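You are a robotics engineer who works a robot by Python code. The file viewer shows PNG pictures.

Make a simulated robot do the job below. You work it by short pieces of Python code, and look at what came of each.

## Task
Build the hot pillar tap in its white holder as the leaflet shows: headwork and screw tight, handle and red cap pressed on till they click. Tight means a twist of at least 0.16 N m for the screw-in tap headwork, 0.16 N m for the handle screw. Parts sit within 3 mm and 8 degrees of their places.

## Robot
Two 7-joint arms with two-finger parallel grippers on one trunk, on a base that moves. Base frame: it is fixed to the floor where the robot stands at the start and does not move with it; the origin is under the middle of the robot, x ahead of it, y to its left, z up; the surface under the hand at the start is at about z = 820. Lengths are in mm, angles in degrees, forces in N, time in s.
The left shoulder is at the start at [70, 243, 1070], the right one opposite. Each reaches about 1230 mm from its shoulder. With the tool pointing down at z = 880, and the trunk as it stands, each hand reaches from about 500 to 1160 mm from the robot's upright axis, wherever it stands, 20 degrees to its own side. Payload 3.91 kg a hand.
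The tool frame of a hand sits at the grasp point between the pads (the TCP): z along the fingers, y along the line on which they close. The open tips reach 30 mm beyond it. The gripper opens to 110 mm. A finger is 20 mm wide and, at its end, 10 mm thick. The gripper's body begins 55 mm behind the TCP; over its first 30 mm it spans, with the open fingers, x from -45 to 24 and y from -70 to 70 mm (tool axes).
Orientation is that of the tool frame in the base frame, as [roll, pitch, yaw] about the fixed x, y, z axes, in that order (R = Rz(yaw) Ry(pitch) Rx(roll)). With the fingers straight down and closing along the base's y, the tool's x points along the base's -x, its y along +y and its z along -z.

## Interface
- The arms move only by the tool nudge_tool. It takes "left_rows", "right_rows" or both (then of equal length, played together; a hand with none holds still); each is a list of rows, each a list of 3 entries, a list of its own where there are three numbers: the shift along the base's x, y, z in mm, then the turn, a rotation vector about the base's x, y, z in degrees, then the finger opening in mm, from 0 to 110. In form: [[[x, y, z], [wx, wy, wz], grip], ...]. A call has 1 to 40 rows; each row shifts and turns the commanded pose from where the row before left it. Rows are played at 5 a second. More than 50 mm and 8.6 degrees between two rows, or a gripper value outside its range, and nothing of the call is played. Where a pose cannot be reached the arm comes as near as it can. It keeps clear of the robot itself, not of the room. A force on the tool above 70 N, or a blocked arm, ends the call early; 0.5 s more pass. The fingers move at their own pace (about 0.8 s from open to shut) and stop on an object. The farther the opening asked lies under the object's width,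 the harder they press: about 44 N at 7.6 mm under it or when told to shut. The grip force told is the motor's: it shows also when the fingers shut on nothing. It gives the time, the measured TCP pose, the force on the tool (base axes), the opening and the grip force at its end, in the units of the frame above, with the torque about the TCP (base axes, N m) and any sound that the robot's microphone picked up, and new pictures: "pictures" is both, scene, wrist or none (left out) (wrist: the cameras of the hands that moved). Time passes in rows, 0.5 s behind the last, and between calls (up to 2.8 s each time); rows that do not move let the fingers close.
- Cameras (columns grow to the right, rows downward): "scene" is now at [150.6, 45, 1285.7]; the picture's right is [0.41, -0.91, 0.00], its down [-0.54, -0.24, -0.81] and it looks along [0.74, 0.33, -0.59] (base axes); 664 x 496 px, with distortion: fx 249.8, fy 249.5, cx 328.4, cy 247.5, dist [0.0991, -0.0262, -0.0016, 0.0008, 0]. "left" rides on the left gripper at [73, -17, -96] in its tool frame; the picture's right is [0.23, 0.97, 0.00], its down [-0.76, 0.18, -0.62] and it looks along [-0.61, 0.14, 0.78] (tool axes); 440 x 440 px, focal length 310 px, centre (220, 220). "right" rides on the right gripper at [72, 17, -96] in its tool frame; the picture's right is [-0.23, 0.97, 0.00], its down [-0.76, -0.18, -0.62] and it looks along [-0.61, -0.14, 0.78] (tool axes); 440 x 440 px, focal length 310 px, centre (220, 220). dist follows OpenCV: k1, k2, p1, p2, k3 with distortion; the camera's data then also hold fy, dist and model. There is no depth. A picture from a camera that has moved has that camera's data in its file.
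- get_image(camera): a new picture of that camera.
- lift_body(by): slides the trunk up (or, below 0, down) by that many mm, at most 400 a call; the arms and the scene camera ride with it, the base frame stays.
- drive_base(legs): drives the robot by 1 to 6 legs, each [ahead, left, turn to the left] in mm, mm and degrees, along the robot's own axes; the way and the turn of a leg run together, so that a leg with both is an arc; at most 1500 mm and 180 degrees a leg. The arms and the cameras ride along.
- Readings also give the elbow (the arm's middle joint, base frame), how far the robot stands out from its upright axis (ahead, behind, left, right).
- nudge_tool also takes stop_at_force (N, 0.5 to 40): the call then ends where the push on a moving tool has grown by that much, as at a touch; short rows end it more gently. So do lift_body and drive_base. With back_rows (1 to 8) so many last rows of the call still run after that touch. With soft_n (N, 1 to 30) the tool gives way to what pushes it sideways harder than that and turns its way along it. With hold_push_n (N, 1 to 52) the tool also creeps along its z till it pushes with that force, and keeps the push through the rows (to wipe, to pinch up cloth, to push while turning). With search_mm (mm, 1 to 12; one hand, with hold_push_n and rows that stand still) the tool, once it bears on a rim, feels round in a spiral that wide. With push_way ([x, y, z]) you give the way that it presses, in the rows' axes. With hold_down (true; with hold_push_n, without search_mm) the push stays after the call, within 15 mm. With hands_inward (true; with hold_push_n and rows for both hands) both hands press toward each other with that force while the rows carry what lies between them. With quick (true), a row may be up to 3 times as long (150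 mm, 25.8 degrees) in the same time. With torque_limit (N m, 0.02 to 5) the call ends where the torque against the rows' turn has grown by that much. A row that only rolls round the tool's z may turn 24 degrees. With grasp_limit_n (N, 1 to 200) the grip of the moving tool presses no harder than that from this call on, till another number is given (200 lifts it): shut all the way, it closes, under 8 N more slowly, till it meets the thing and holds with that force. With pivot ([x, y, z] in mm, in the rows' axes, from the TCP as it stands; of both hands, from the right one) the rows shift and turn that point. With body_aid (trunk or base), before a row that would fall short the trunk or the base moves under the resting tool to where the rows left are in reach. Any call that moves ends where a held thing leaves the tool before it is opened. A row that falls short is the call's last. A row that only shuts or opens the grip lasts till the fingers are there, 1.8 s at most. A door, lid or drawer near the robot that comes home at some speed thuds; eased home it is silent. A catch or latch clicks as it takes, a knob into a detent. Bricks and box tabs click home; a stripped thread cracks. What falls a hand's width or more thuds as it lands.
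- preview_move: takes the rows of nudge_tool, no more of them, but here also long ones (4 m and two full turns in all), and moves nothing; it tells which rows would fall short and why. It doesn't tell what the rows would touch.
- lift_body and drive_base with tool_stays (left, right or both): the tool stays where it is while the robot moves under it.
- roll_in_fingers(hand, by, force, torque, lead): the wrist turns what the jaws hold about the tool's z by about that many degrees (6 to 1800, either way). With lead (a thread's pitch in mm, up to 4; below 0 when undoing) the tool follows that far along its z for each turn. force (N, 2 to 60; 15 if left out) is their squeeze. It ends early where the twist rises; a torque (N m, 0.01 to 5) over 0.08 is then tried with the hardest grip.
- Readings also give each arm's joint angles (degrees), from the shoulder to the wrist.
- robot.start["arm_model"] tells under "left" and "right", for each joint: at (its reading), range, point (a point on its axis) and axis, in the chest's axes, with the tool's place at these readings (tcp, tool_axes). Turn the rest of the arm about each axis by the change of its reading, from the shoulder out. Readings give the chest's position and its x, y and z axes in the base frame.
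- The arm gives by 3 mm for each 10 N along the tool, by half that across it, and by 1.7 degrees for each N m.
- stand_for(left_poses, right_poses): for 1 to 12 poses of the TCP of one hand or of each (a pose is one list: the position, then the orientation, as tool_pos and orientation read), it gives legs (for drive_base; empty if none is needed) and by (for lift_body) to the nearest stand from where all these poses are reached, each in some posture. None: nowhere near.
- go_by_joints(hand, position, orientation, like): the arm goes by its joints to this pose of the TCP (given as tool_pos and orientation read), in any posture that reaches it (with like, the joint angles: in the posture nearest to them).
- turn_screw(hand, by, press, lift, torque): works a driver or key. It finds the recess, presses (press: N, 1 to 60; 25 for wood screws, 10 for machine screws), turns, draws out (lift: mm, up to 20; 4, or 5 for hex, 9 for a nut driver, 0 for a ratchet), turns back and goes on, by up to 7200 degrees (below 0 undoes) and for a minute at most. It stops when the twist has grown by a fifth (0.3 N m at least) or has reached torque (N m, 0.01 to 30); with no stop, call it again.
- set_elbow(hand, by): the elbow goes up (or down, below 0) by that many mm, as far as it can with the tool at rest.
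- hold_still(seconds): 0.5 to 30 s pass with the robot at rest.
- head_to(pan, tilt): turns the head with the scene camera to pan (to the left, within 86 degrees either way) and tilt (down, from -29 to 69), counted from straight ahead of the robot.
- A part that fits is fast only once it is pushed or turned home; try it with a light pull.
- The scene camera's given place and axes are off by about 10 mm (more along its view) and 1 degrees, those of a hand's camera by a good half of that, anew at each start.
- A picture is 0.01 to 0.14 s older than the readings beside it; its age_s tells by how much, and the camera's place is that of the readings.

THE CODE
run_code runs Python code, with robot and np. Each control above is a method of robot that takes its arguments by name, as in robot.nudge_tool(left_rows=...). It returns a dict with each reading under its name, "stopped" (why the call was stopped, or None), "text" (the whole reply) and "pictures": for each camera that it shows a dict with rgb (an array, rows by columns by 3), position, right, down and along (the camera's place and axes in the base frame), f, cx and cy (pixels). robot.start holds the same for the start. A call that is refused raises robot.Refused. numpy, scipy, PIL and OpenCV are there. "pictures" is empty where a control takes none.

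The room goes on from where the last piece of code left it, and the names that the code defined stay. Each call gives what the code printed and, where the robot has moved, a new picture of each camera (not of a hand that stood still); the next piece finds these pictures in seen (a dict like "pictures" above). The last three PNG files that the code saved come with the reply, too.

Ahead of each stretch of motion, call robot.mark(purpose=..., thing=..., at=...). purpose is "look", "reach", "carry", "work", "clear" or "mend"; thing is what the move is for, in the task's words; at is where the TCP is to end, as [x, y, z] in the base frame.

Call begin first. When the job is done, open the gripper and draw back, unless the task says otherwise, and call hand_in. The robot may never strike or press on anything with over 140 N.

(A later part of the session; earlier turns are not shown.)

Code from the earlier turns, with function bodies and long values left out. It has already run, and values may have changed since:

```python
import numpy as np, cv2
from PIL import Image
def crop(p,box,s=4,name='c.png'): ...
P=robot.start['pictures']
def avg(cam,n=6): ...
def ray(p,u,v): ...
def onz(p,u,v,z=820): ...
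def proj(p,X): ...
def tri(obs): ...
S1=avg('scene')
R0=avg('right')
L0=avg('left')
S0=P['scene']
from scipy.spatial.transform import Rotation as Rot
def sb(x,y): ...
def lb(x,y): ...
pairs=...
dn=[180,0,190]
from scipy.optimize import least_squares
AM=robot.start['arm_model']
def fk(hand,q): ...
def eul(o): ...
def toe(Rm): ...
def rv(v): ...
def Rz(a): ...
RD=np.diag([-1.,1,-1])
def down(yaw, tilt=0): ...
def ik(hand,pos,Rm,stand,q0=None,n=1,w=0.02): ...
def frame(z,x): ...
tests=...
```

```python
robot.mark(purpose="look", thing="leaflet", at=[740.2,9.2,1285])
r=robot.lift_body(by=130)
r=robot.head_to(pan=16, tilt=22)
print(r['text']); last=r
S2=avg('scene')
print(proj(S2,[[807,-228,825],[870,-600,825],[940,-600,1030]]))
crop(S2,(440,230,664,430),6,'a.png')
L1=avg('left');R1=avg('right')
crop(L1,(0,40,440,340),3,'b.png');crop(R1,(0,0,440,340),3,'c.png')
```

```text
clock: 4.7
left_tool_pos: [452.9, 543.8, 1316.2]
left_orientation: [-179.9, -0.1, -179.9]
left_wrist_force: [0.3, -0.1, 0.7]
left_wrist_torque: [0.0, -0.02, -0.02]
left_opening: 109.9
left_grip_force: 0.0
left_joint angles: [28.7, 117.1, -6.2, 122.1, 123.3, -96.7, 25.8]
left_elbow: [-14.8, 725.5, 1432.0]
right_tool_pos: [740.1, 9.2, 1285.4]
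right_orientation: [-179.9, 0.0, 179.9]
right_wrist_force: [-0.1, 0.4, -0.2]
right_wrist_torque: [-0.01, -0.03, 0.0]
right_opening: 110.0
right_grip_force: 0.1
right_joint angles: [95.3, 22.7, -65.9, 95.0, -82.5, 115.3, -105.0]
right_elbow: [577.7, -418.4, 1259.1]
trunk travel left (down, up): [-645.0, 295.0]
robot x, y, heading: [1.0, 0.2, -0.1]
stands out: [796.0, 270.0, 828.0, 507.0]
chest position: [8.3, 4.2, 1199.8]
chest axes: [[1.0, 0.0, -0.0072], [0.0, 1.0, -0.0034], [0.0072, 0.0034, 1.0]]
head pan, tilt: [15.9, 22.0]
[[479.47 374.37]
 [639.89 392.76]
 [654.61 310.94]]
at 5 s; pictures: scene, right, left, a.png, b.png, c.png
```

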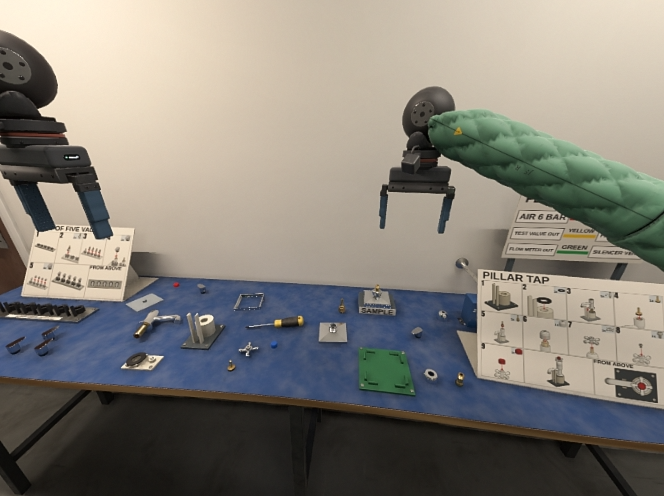

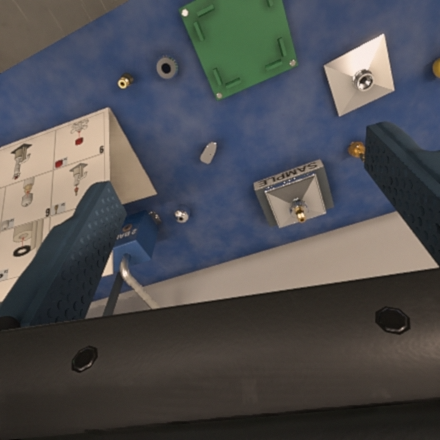

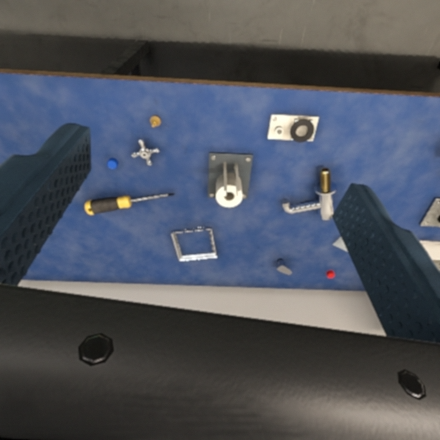

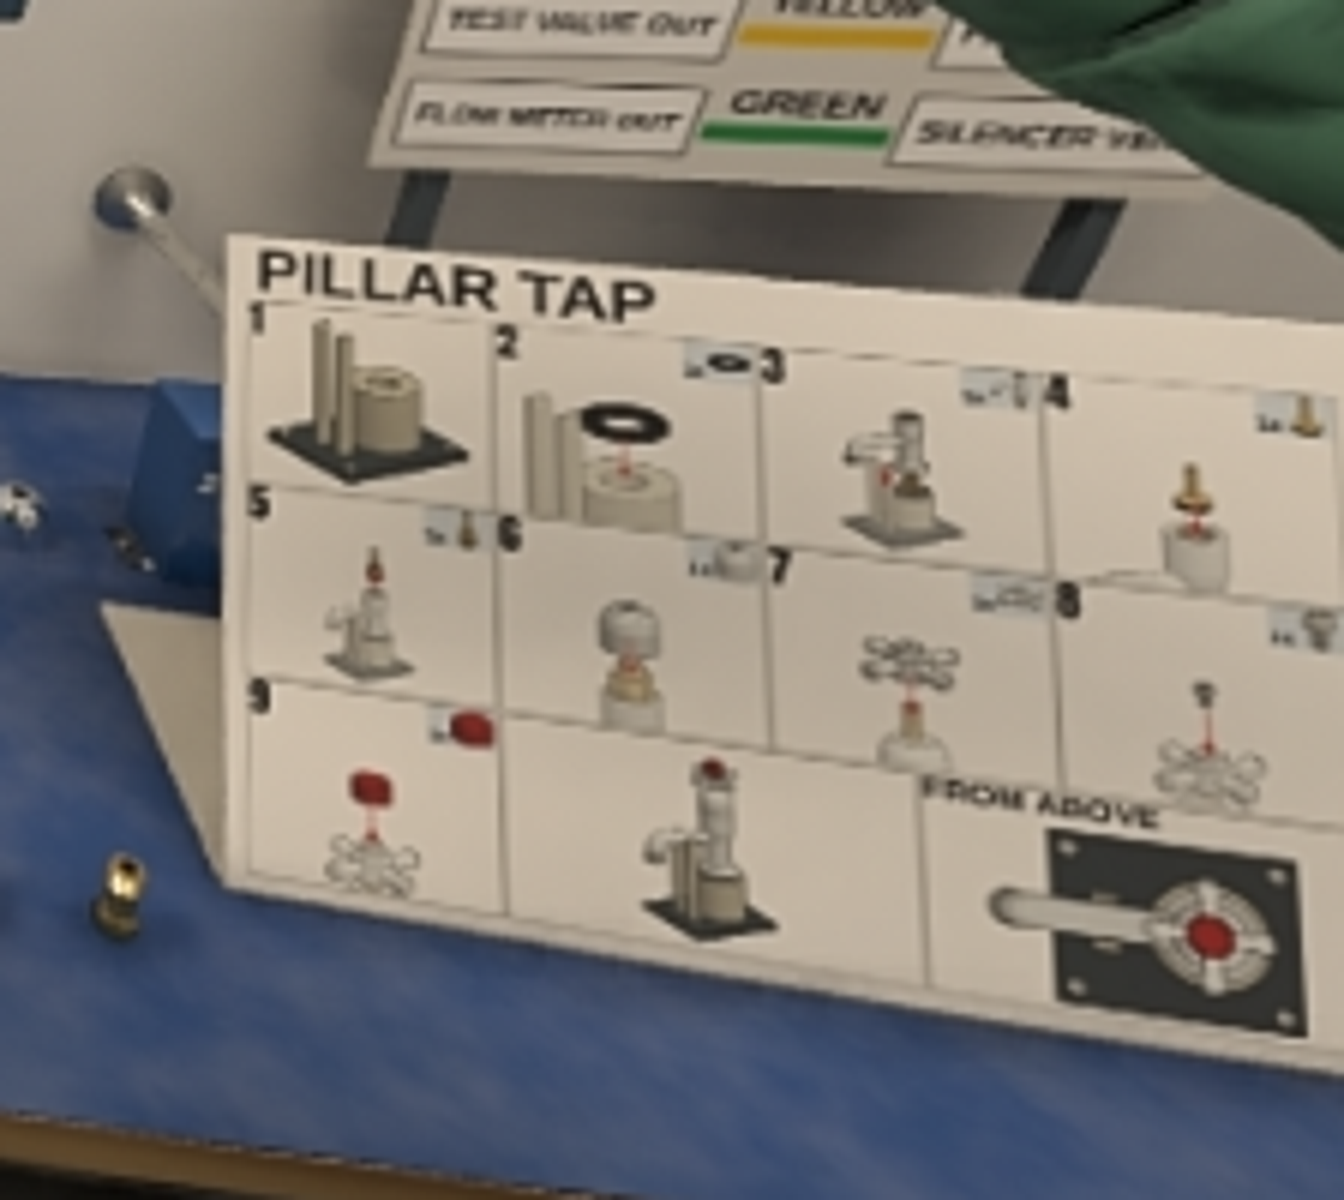

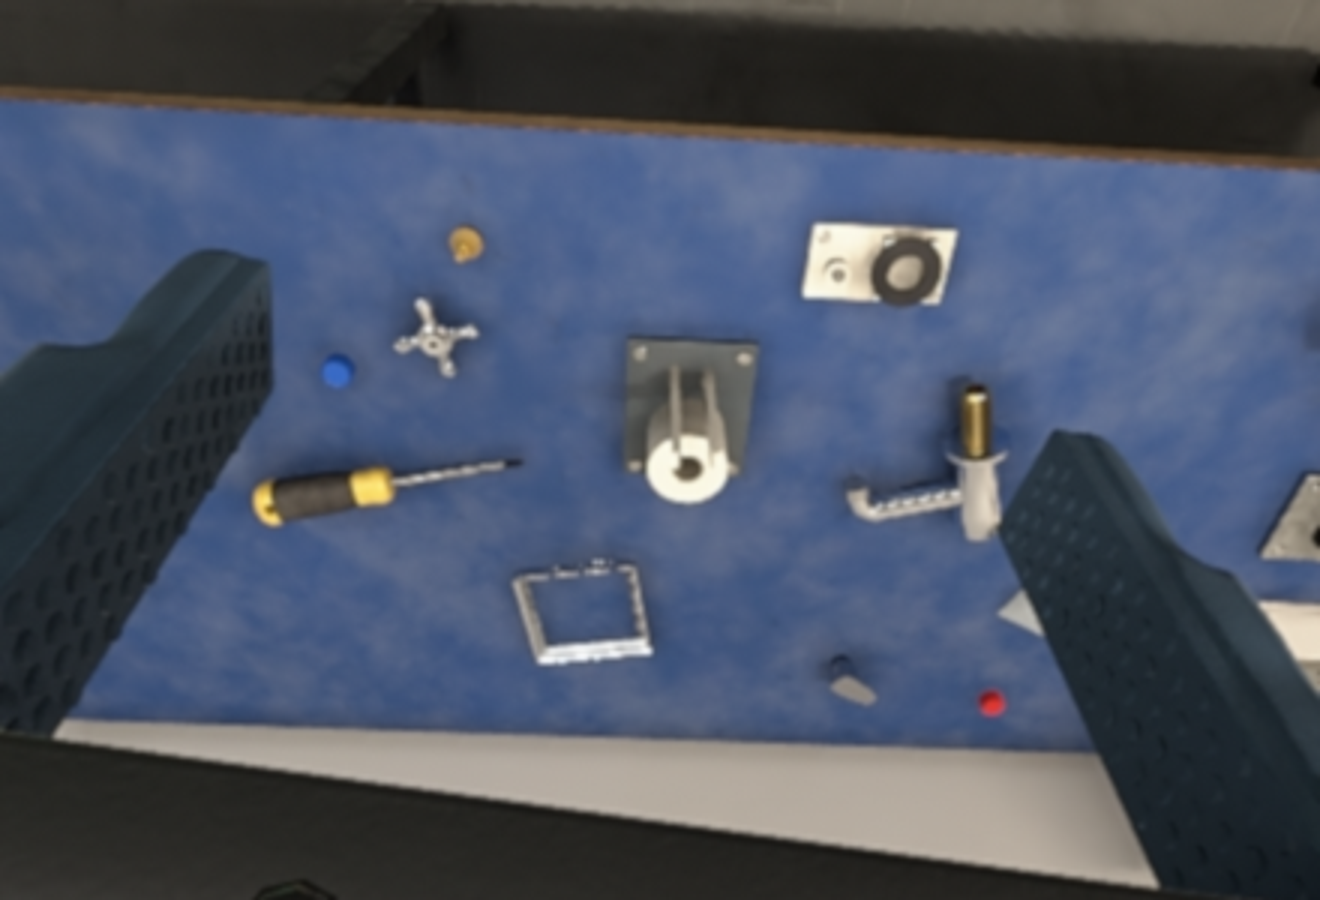

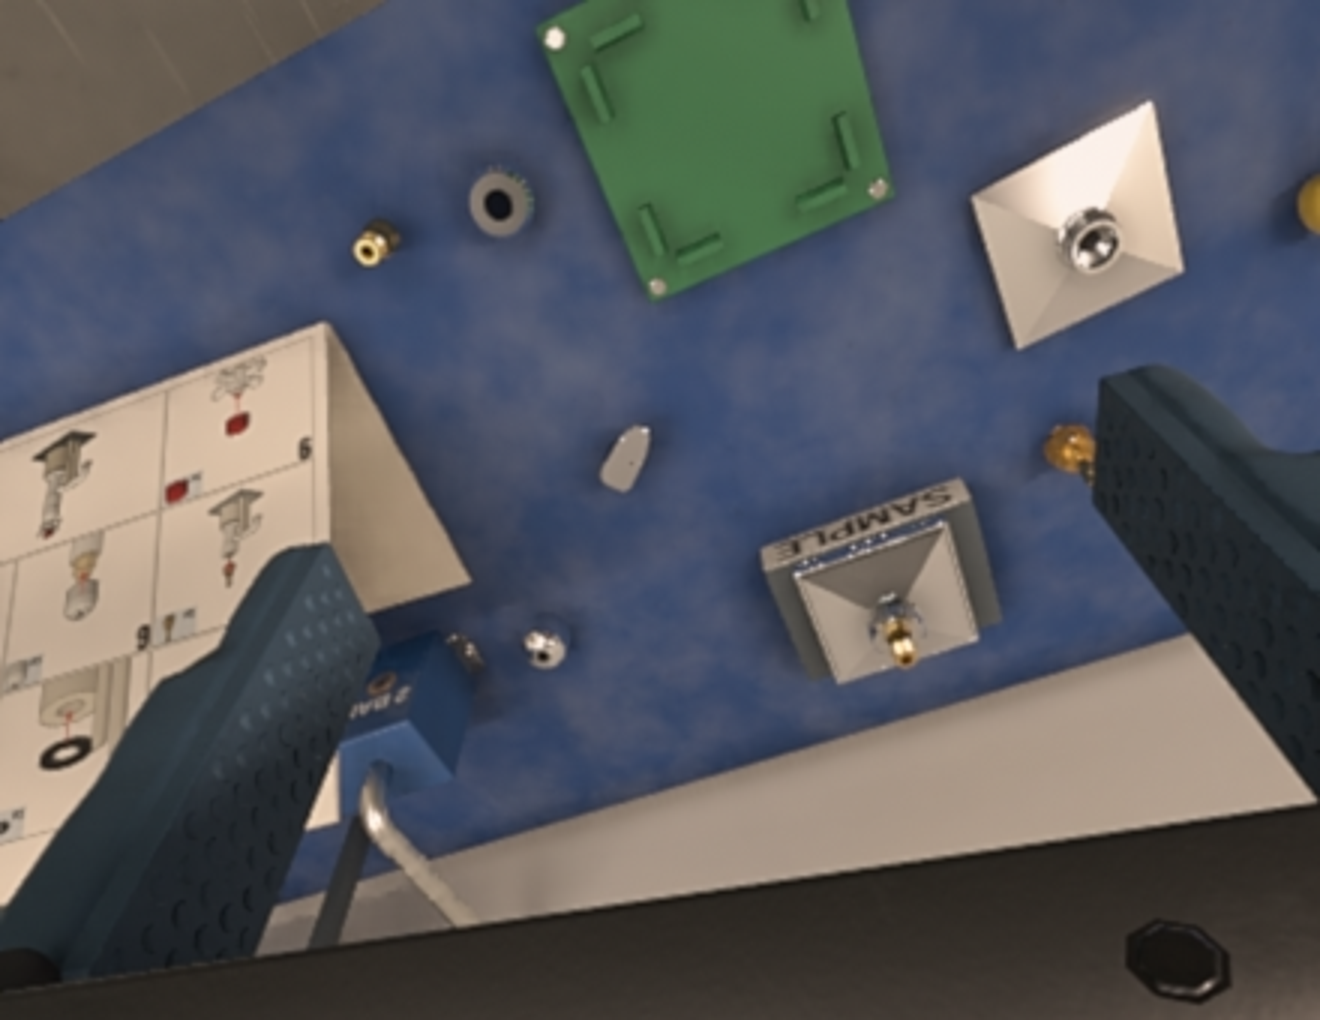

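```python
robot.mark(purpose="look", thing="way to the white holder", at=[452.9,543.8,1316.2])
r=robot.head_to(pan=62, tilt=35)
S3=avg('scene')
print(proj(S3,[[722,624,890]]))
crop(S3,(300,190,520,340),6,'a.png')
```

```text
[[409.41 244.87]]
at 6 s; pictures: scene, a.png
```

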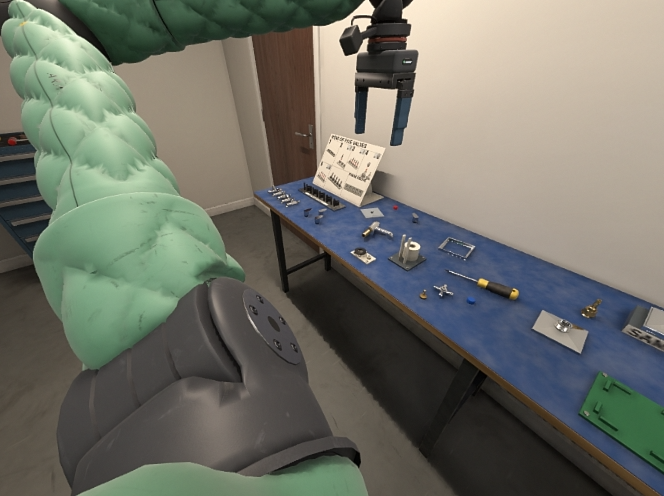

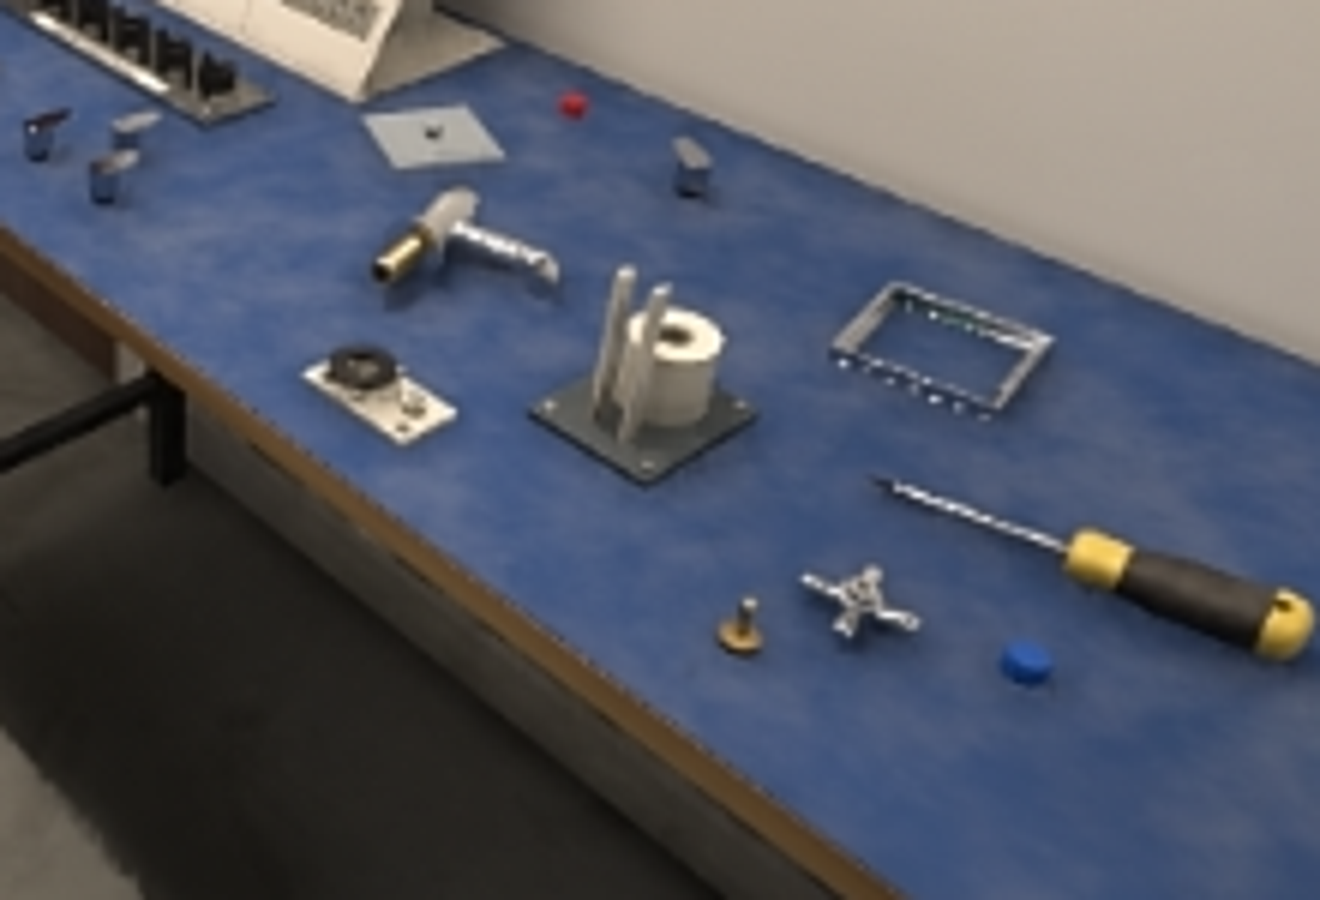

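```python
robot.mark(purpose="reach", thing="black base washer", at=[421,994,1316])
r=robot.drive_base(legs=[[103,372,10]])
print(r['stopped'])
r=robot.head_to(pan=10,tilt=40); last=r
print(r['text'])
S4=avg('scene');L2=avg('left');R2=avg('right')
crop(S4,(200,180,440,340),5,'a.png')
crop(L2,(0,40,440,340),3,'b.png');crop(R2,(0,0,440,300),3,'c.png')
```

```text
None
clock: 11.5
left_tool_pos: [411.9, 986.7, 1316.2]
left_orientation: [-179.9, -0.1, -169.5]
left_wrist_force: [-0.1, 0.7, 0.2]
left_wrist_torque: [0.0, 0.0, -0.02]
left_opening: 109.9
left_grip_force: 0.1
left_joint angles: [28.7, 117.2, -6.1, 122.1, 123.4, -96.7, 25.8]
left_elbow: [-79.2, 1078.2, 1431.6]
right_tool_pos: [793.2, 512.3, 1284.5]
right_orientation: [-179.9, -0.1, -169.3]
right_wrist_force: [-0.3, 0.0, -0.5]
right_wrist_torque: [0.01, -0.01, 0.0]
right_opening: 110.0
right_grip_force: 0.1
right_joint angles: [95.3, 22.7, -65.9, 95.0, -82.5, 115.3, -105.1]
right_elbow: [713.8, 63.3, 1263.1]
trunk travel left (down, up): [-645.0, 295.0]
robot x, y, heading: [70.0, 365.5, 10.5]
stands out: [796.0, 270.0, 827.0, 507.0]
chest position: [75.4, 372.7, 1199.3]
chest axes: [[0.9828, 0.1845, -0.0072], [-0.1845, 0.9828, -0.0034], [0.0064, 0.0046, 1.0]]
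head pan, tilt: [9.9, 40.0]
at 11 s; pictures: scene, right, left, a.png, b.png, c.png
```

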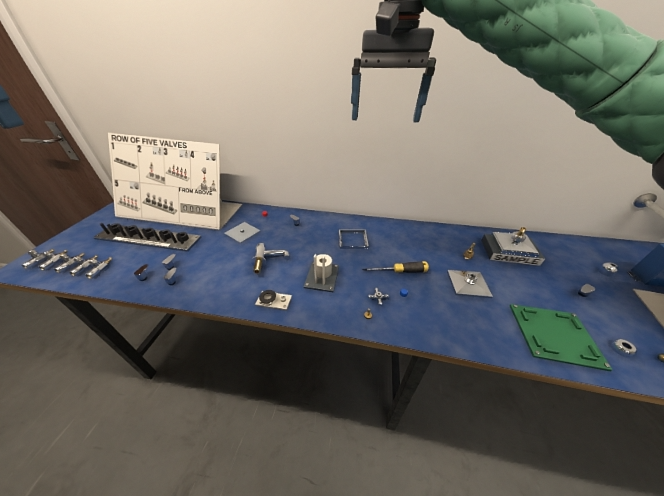

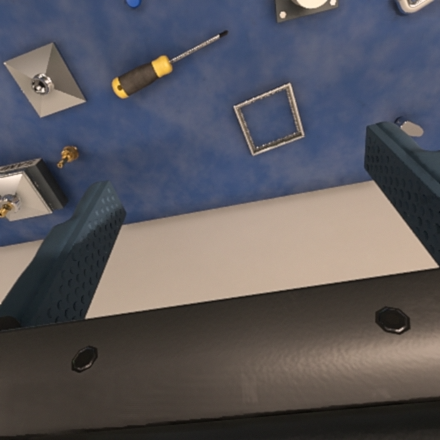

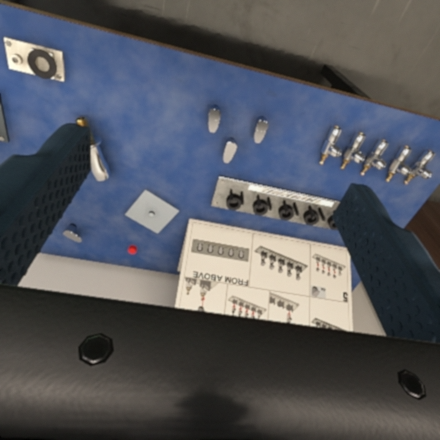

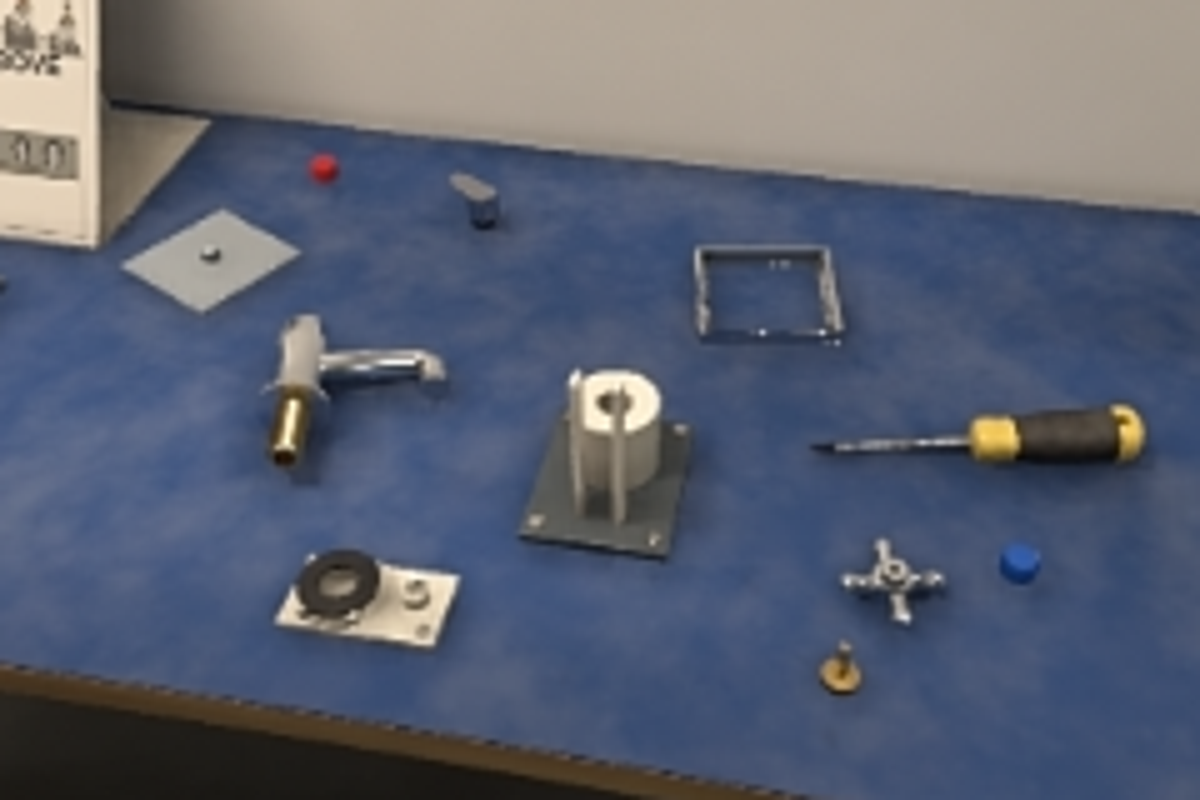

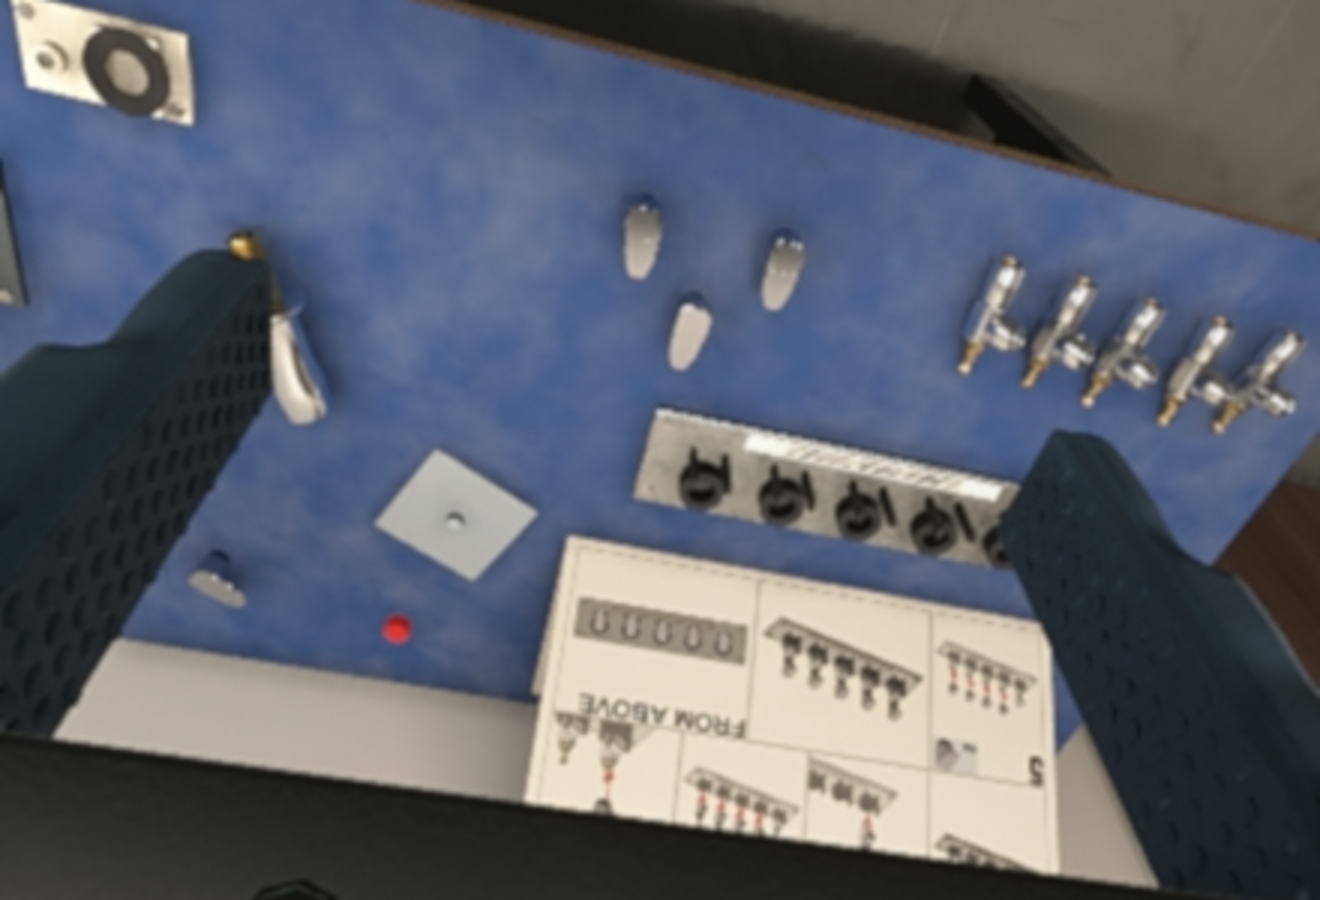

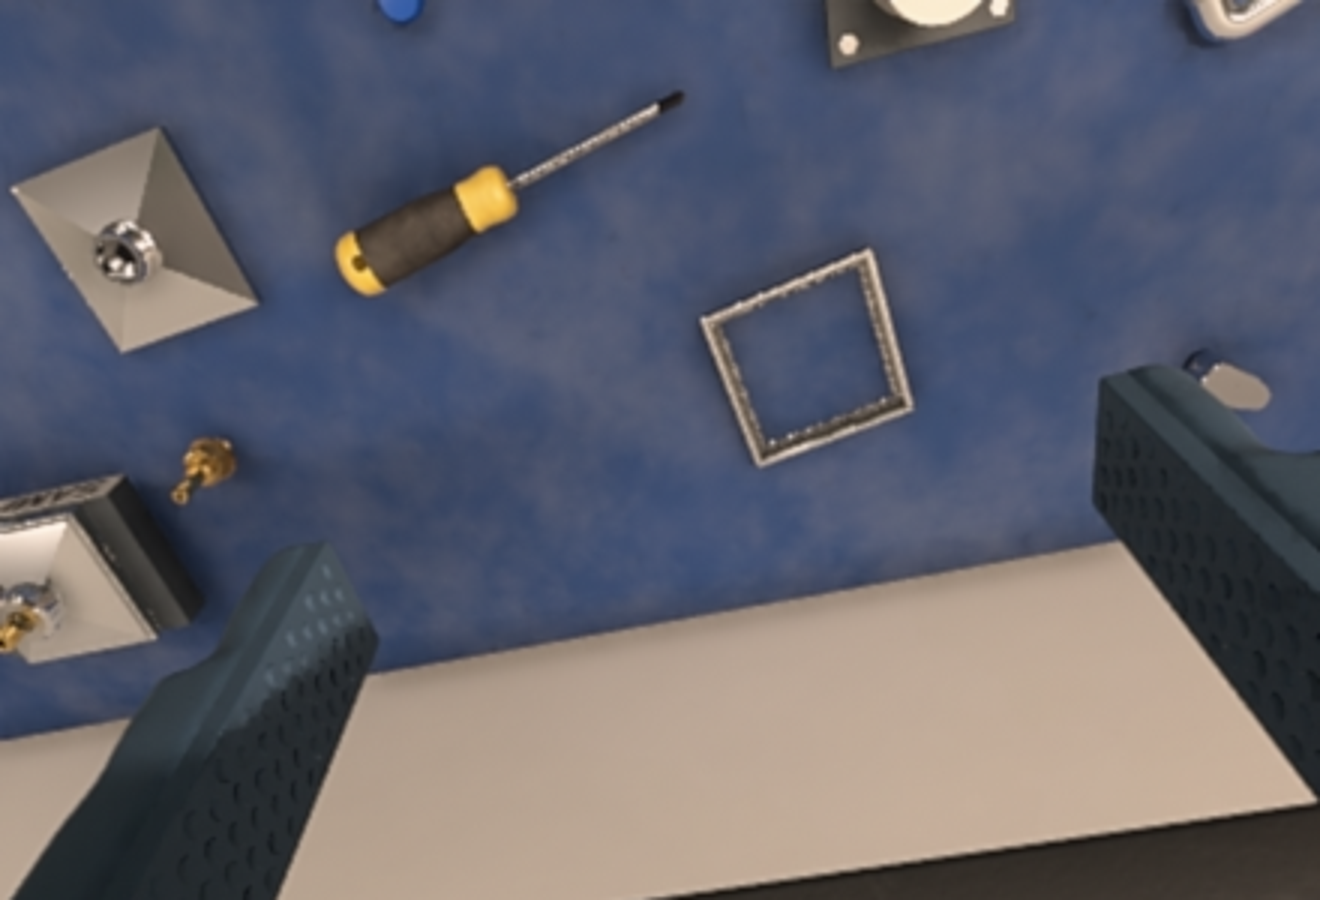

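```python
from scipy.spatial.transform import Slerp
from scipy.ndimage import gaussian_filter1d
def pose(h,r=None):
    r=r or last
    return np.array(r[h+'_tool_pos'],float), eul(r[h+'_orientation'])
GR={'left':110.,'right':110.}
def mkrows(h,wps,grip=None,step=42,astep=7.5,n=None,smooth=12,start=None,ease=True):
    p0,R0_=start or pose(h)
    Ps=[p0];Rs=[R0_]
    for w in wps:
        Ps.append(np.array(w[0],float) if w[0] is not None else Ps[-1]);Rs.append(w[1] if len(w)>1 and w[1] is not None else Rs[-1])
    Ls=[max(np.linalg.norm(Ps[i+1]-Ps[i])/step,np.degrees(Rot.from_matrix(Rs[i+1]@Rs[i].T).magnitude())/astep,1e-3) for i in range(len(wps))]
    s=np.r_[0,np.cumsum(Ls)];T=s[-1]
    M=600;ss=np.linspace(0,T,M)
    PP=np.column_stack([np.interp(ss,s,np.array(Ps)[:,k]) for k in range(3)])
    if len(wps)>1 and smooth:
        sg=min(smooth/step/T*M,M/8)
        ext=np.r_[2*PP[0]-PP[:0:-1],PP,2*PP[-1]-PP[-2::-1]]
        PP=gaussian_filter1d(ext,sg,axis=0)[M-1:2*M-1]
    sl=Slerp(s,Rot.from_matrix(np.array(Rs)))
    N=n or max(1,int(np.ceil(T+(1.0 if ease and T>1.5 else 0)-1e-6)))
    w=np.ones(N)
    if ease and N>=3: w[0]=.6;w[-1]=.4
    t=np.r_[0,np.cumsum(w)]/w.sum()*T;t=np.clip(t,0,T)
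    Pt=np.column_stack([np.interp(t,ss,PP[:,k]) for k in range(3)]);Rt=sl(t)
    g=GR[h] if grip is None else grip
    return [[[float(x) for x in Pt[i+1]-Pt[i]],[float(x) for x in np.degrees((Rt[i+1]*Rt[i].inv()).as_rotvec())],float(g)] for i in range(N)]
SKIP=('left_','right_','trunk','robot x','stands','chest','head pan','clock')
def rep(r,hs):
    for h in hs:
        print(h,'pos',r[h+'_tool_pos'],'ori',r[h+'_orientation'],'F',r[h+'_wrist_force'],'T',r[h+'_wrist_torque'],'open',r[h+'_opening'],'gf',r[h+'_grip_force'],'q',r[h+'_joint angles'],'elb',r[h+'_elbow'])
    ex=[l for l in r['text'].split('\n') if not l.startswith(SKIP) or 'mean' in l]
    print('  t',r['clock'],'stopped',r['stopped'],'chest',r['chest position'],ex)
def play(left=None,right=None,**kw):
    global last
    a={}
    if left: a['left_rows']=left
    if right: a['right_rows']=right
    r=robot.nudge_tool(**a,**kw);last=r
    if left: GR['left']=left[-1][2]
    if right: GR['right']=right[-1][2]
    rep(r,[h for h,x in (('left',left),('right',right)) if x]);return r
def go(h,wps,grip=None,step=42,astep=7.5,smooth=12,n=None,**kw):
    return play(**{h:mkrows(h,wps,grip,step,astep,n=n,smooth=smooth)},**kw)
def still(h,n=1,g=None): return [[[0,0,0],[0,0,0],float(GR[h] if g is None else g)] for i in range(n)]
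PIC={}
def snap(cam,name,n=6):
    p=avg(cam,n);p['cam']=cam
    p['tool']={h:pose(h) for h in ('left','right')};p['open']={h:last[h+'_opening'] for h in ('left','right')}
    PIC[name]=p;return p
for nm,p,c in [('S0',S0,'scene'),('S1',S1,'scene'),('S2',S2,'scene'),('S3',S3,'scene'),('S4',S4,'scene'),('L0',L0,'left'),('L1',L1,'left'),('L2',L2,'left'),('R0',R0,'right'),('R1',R1,'right'),('R2',R2,'right')]:
    p['cam']=c;PIC[nm]=p
for p in (L2,R2,S4): p['tool']={h:pose(h) for h in ('left','right')}
for h,p in (('left',L2),('right',R2)):
    t,Rm=pose(h)
    print(h,Rm.T@(p['position']-t),Rm.T@p['right'],Rm.T@p['down'],Rm.T@p['along'])
    print(proj(p,[t+Rm@np.array([x,y,30]) for y in (-55,55) for x in (10,-10)]))
print(tri([(L0,*lb(838,158)),(L2,127/3-.5,40+71/3-.5),(L1,906/3-.5,40+270/3-.5)]))
rows=mkrows('left',[([560,735,990],down(10))])
print(robot.preview_move(left_rows=rows)['text'])
a=np.hstack([L2['rgb'][110:230,40:120],L2['rgb'][150:270,320:400],R2['rgb'][150:270,70:150],R2['rgb'][100:220,340:420]])
crop(a,(0,0,320,120),5,'a.png')
```

```text
left [ 70.9  -17.98 -96.25] [0.23 0.97 0.  ] [-0.76  0.18 -0.62] [-0.61  0.14  0.78]
[[101.21 127.08]
 [101.33 168.1 ]
 [341.17 179.06]
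 [322.87 212.01]]
right [ 71.33  16.94 -96.41] [-0.23  0.97  0.  ] [-0.76 -0.18 -0.62] [-0.61 -0.14  0.78]
[[101.66 179.53]
 [119.7  212.41]
 [341.44 127.76]
 [341.11 168.67]]
(array([571.88, 730.61, 845.98]), [0.89, 0.65, 1.51])
every row is in reach
at 11 s; pictures: scene, a.png
```

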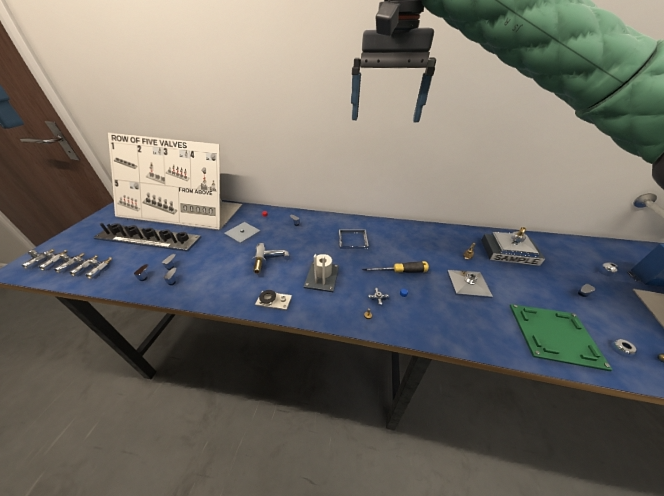

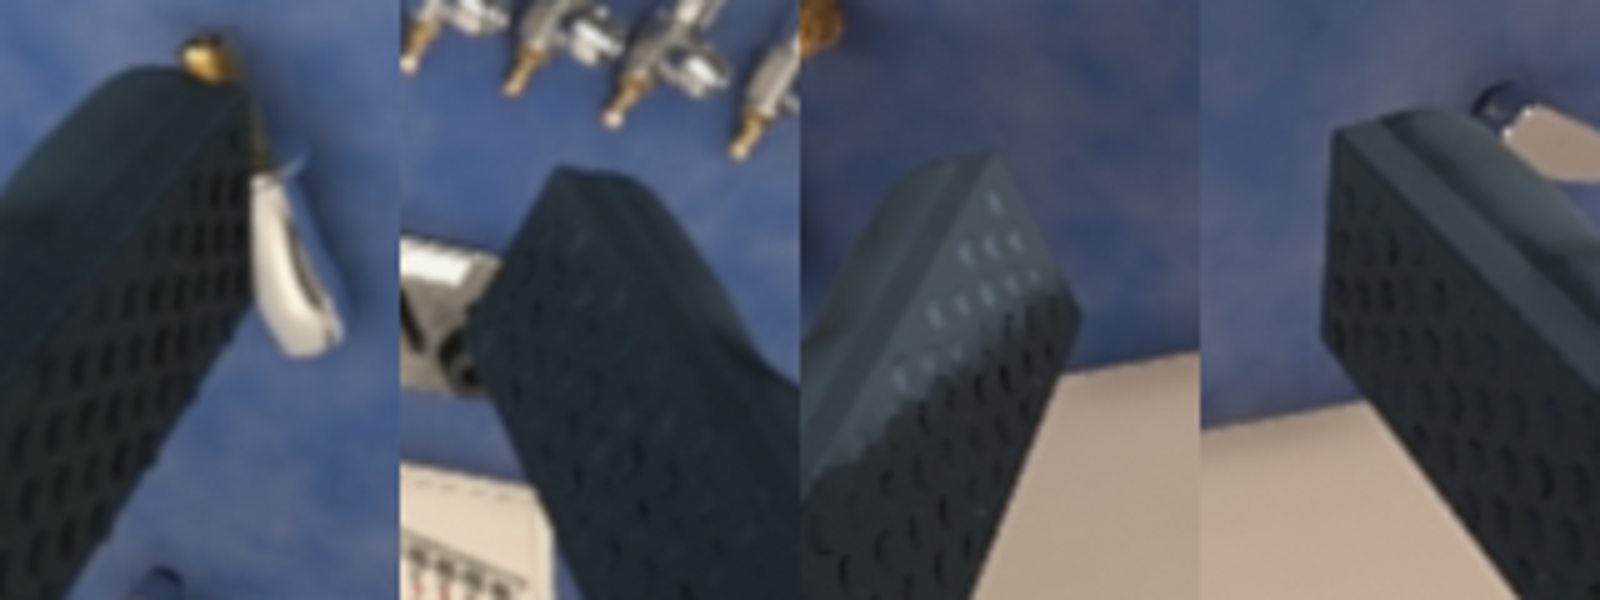

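```python
def T_(p,o): return (np.array(p,float),eul(o))
for p in (L0,R0,S1): p['tool']={'left':T_([453.3,543.0,1186.2],[-179.9,-0.1,-179.9]),'right':T_([740.4,9.6,1154.9],[-179.9,0,179.9])}
for p in (L1,R1,S2): p['tool']={'left':T_([452.9,543.8,1316.2],[-179.9,-0.1,-179.9]),'right':T_([740.1,9.2,1285.4],[-179.9,0,179.9])}
def cit(p):
    t,Rm=p['tool'][p['cam']]
    with np.printoptions(precision=4): print(p['cam'],p['position'],Rm.T@(p['position']-t),Rm.T@p['right'],Rm.T@p['along'])
for p in (L0,L1,L2,R0,R1,R2): cit(p)
for i in range(3):
    r=robot.get_image(camera='left');print(r.keys(),r['pictures']['left']['position'],r['pictures']['left']['along'])
for h in ('left','right'):
  for r in (robot.start,last):
    p,Rr,_=fk(h,r[h+'_joint angles']);C=np.array(r['chest axes']).T
    print(h,C@p+r['chest position'],r[h+'_tool_pos'],toe(C@Rr),r[h+'_orientation'])
```

```text
left [ 383.4  528.1 1283.3] [ 70.0953 -14.9472 -96.9519] [ 0.2263  0.9741 -0.0007] [-0.6062  0.1414  0.7826]
left [ 381.1  527.5 1414.1] [ 71.9991 -16.3453 -97.7461] [0.2262 0.9741 0.0004] [-0.6062  0.1405  0.7827]
left [ 345.6  956.3 1412.6] [ 70.8979 -17.9767 -96.2452] [0.2297 0.9733 0.0005] [-0.6071  0.1429  0.7817]
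right [ 668.3   24.1 1251.3] [ 72.1252  14.2059 -96.4249] [-0.2256  0.9743  0.0003] [-0.6057 -0.1406  0.7831]
right [ 667.9   25.5 1380.4] [ 72.2283  16.0081 -95.0281] [-0.2265  0.9741  0.0005] [-0.6071 -0.1415  0.7819]
right [ 720.1  515.9 1381. ] [ 71.3289  16.9414 -96.4054] [-0.2298  0.9732  0.0003] [-0.6061 -0.1433  0.7824]
dict_keys(['stopped', 'text', 'taken', 'pictures']) [ 345.6  956.3 1412.6] [ 0.57  0.25 -0.78]
dict_keys(['stopped', 'text', 'taken', 'pictures']) [ 345.6  956.3 1412.6] [ 0.57  0.25 -0.78]
dict_keys(['stopped', 'text', 'taken', 'pictures']) [ 345.6  956.3 1412.6] [ 0.57  0.25 -0.78]
left [ 445.16  539.41 1191.93] [453.0, 542.9, 1186.6] [ 179.84    0.23 -179.99] [-179.9, -0.1, -179.9]
left [ 405.29  979.36 1322.38] [411.9, 986.7, 1316.2] [ 179.93    0.31 -169.31] [-179.9, -0.1, -169.5]
right [ 732.42    4.16 1160.96] [740.2, 9.2, 1154.8] [179.88   0.35 179.96] [-179.9, 0.1, 179.9]
right [ 785.38  506.83 1291.61] [793.2, 512.3, 1284.5] [ 179.91    0.34 -169.28] [-179.9, -0.1, -169.3]
at 11 s; pictures: none, as the robot has not moved
```

```python
robot.mark(purpose="reach", thing="black base washer", at=[572,730,872])
go('left',[([565,736,985],down(10))],grip=76)
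L3=snap('left','L3');S5=snap('scene','S5')
cit(L3)
crop(L3,(0,0,440,340),3,'a.png')
```

```text
left pos [568.1, 734.1, 989.0] ori [179.8, 0.0, -169.9] F [0.6, 0.0, 0.1] T [-0.01, -0.03, -0.02] open 76.1 gf 0.0 q [-40.1, 134.3, 27.6, 133.8, 101.2, -53.3, 65.5] elb [293.3, 1039.4, 1477.0]
  t 15.0 stopped None chest [79.4, 371.9, 1199.0] ["left joints allow a turn about the tool's z of: [240.0, -110.0]"]
left [ 498.5  704.2 1084.5] [ 73.7649 -16.8977 -95.5596] [0.228  0.9737 0.0013] [-0.6073  0.1411  0.7818]
at 15 s; pictures: scene, left, a.png
```

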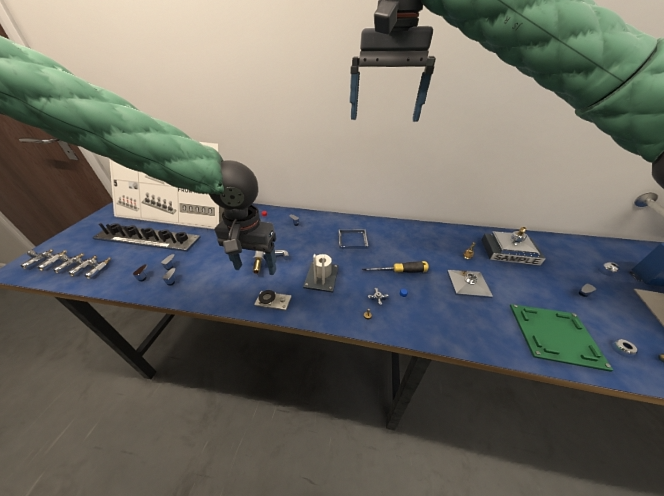

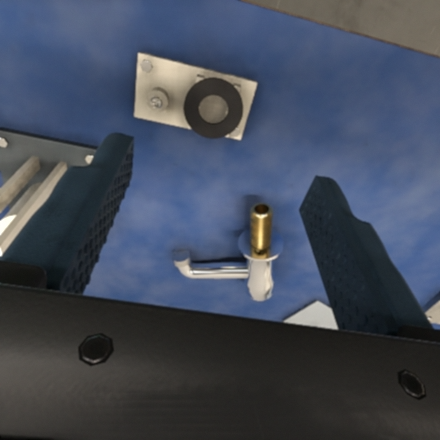

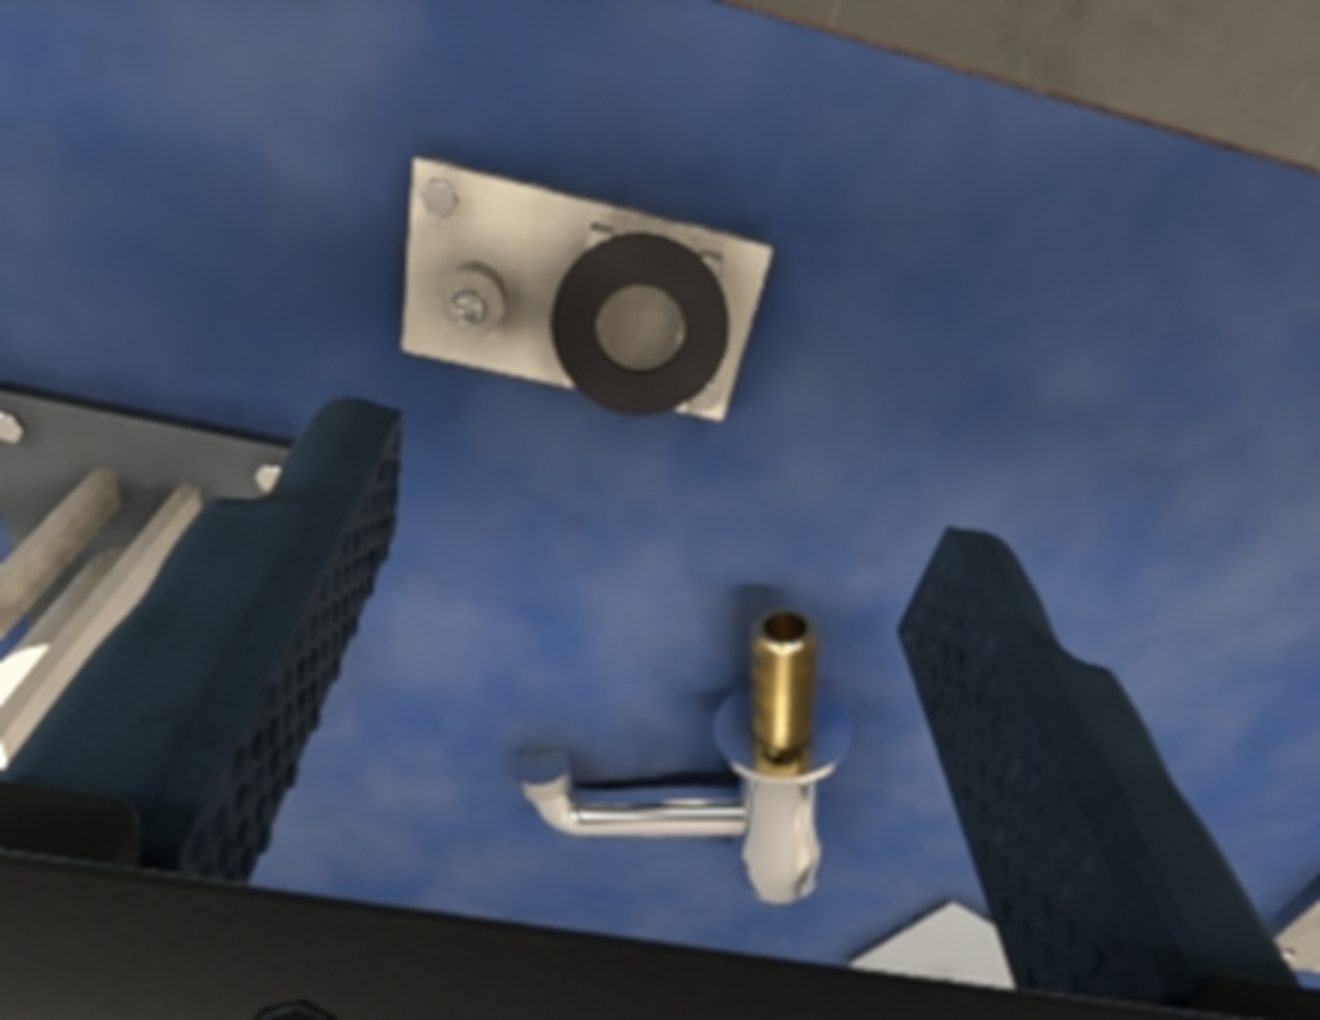

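```python
def rest(s=0.5,hs=('left','right')):
    global last
    last=robot.hold_still(seconds=s);rep(last,hs);return last
rest();print(last['text'])
L3=snap('left','L3',10);cit(L3)
from PIL import ImageDraw
def gcrop(p,box,s,grid=10,marks=None,gain=1.0,gamma=1.0):
    x0,y0,x1,y1=box
    a=np.asarray(p['rgb']).astype(float)[y0:y1,x0:x1]
    a=np.clip(255*(np.clip(a*gain,0,255)/255)**gamma,0,255).astype(np.uint8)
    im=Image.fromarray(a).resize((int((x1-x0)*s),int((y1-y0)*s)),Image.BICUBIC);d=ImageDraw.Draw(im)
    W,H=im.size
    if grid:
        for x in range((x0//grid+1)*grid,x1,grid):
            X=(x-x0+.5)*s;d.line([(X,0),(X,6)],fill=(255,255,0));d.text((X-8,7),str(x),fill=(255,255,0))
            for y in range((y0//grid+1)*grid,y1,grid):
                Y=(y-y0+.5)*s;d.point([(X,Y),(X+1,Y),(X-1,Y),(X,Y+1),(X,Y-1)],fill=(255,255,0))
        for y in range((y0//grid+1)*grid,y1,grid):
            Y=(y-y0+.5)*s;d.line([(0,Y),(6,Y)],fill=(255,255,0));d.text((8,Y-5),str(y),fill=(255,255,0))
    for uv,col in (marks or []):
        uv=np.atleast_2d(uv);pts=[((u-x0+.5)*s,(v-y0+.5)*s) for u,v in uv]
        if len(pts)>12:
            for X,Y in pts: d.ellipse([X-1,Y-1,X+1,Y+1],fill=col)
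        else:
            for X,Y in pts: d.line([(X-5,Y),(X+5,Y)],fill=col);d.line([(X,Y-5),(X,Y+5)],fill=col)
    return im
def sheet(ims,name,cols=None):
    cols=cols or len(ims);rows=[ims[i:i+cols] for i in range(0,len(ims),cols)]
    W=max(sum(i.size[0] for i in r) for r in rows);H=sum(max(i.size[1] for i in r) for r in rows)
    o=Image.new('RGB',(W,H));y=0
    for r in rows:
        x=0
        for i in r:o.paste(i,(x,y));x+=i.size[0]
        y+=max(i.size[1] for i in r)
    o.save(name)
sheet([gcrop(L3,(110,40,270,190),8)],'a.png')
sheet([gcrop(L0,(270,135,350,185),8),gcrop(L1,(255,105,335,155),8),gcrop(L2,(0,35,80,85),8),gcrop(S4,(245,280,305,318),10.6),gcrop(S0,(160,220,220,258),10.6),gcrop(L3,(280,170,360,220),8)],'b.png',2)
```

```text
left pos [568.4, 734.1, 988.7] ori [179.8, 0.0, -169.9] F [-0.2, -0.2, 0.3] T [-0.02, 0.02, 0.01] open 76.1 gf 0.1 q [-40.2, 134.3, 27.6, 133.8, 101.2, -53.3, 65.4] elb [293.3, 1039.4, 1477.0]
right pos [793.4, 512.4, 1284.4] ori [-179.9, -0.1, -169.3] F [0.4, -0.4, 0.2] T [-0.01, 0.02, 0.0] open 110.0 gf 0.1 q [95.4, 22.6, -65.9, 95.2, -82.4, 115.4, -104.7] elb [712.1, 61.4, 1265.1]
  t 15.5 stopped None chest [79.6, 371.8, 1199.0] ['left_mean force: [-0.15, 0.09, 0.0]', 'right_mean force: [-0.08, -0.02, 0.02]']
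clock: 15.5
left_tool_pos: [568.4, 734.1, 988.7]
left_orientation: [179.8, 0.0, -169.9]
left_wrist_force: [-0.2, -0.2, 0.3]
left_mean force: [-0.15, 0.09, 0.0]
left_wrist_torque: [-0.02, 0.02, 0.01]
left_opening: 76.1
left_grip_force: 0.1
left_joint angles: [-40.2, 134.3, 27.6, 133.8, 101.2, -53.3, 65.4]
left_elbow: [293.3, 1039.4, 1477.0]
right_tool_pos: [793.4, 512.4, 1284.4]
right_orientation: [-179.9, -0.1, -169.3]
right_wrist_force: [0.4, -0.4, 0.2]
right_mean force: [-0.08, -0.02, 0.02]
right_wrist_torque: [-0.01, 0.02, 0.0]
right_opening: 110.0
right_grip_force: 0.1
right_joint angles: [95.4, 22.6, -65.9, 95.2, -82.4, 115.4, -104.7]
right_elbow: [712.1, 61.4, 1265.1]
trunk travel left (down, up): [-645.0, 295.0]
robot x, y, heading: [70.0, 365.5, 10.5]
stands out: [796.0, 270.0, 716.0, 508.0]
chest position: [79.6, 371.8, 1199.0]
chest axes: [[0.9828, 0.1845, -0.0095], [-0.1846, 0.9828, -0.002], [0.009, 0.0037, 1.0]]
head pan, tilt: [9.9, 40.0]
left [ 498.9  704.2 1084.3] [ 73.6664 -16.9148 -95.6596] [0.2279 0.9737 0.0011] [-0.607   0.1411  0.782 ]
at 16 s; pictures: scene, a.png, b.png
```

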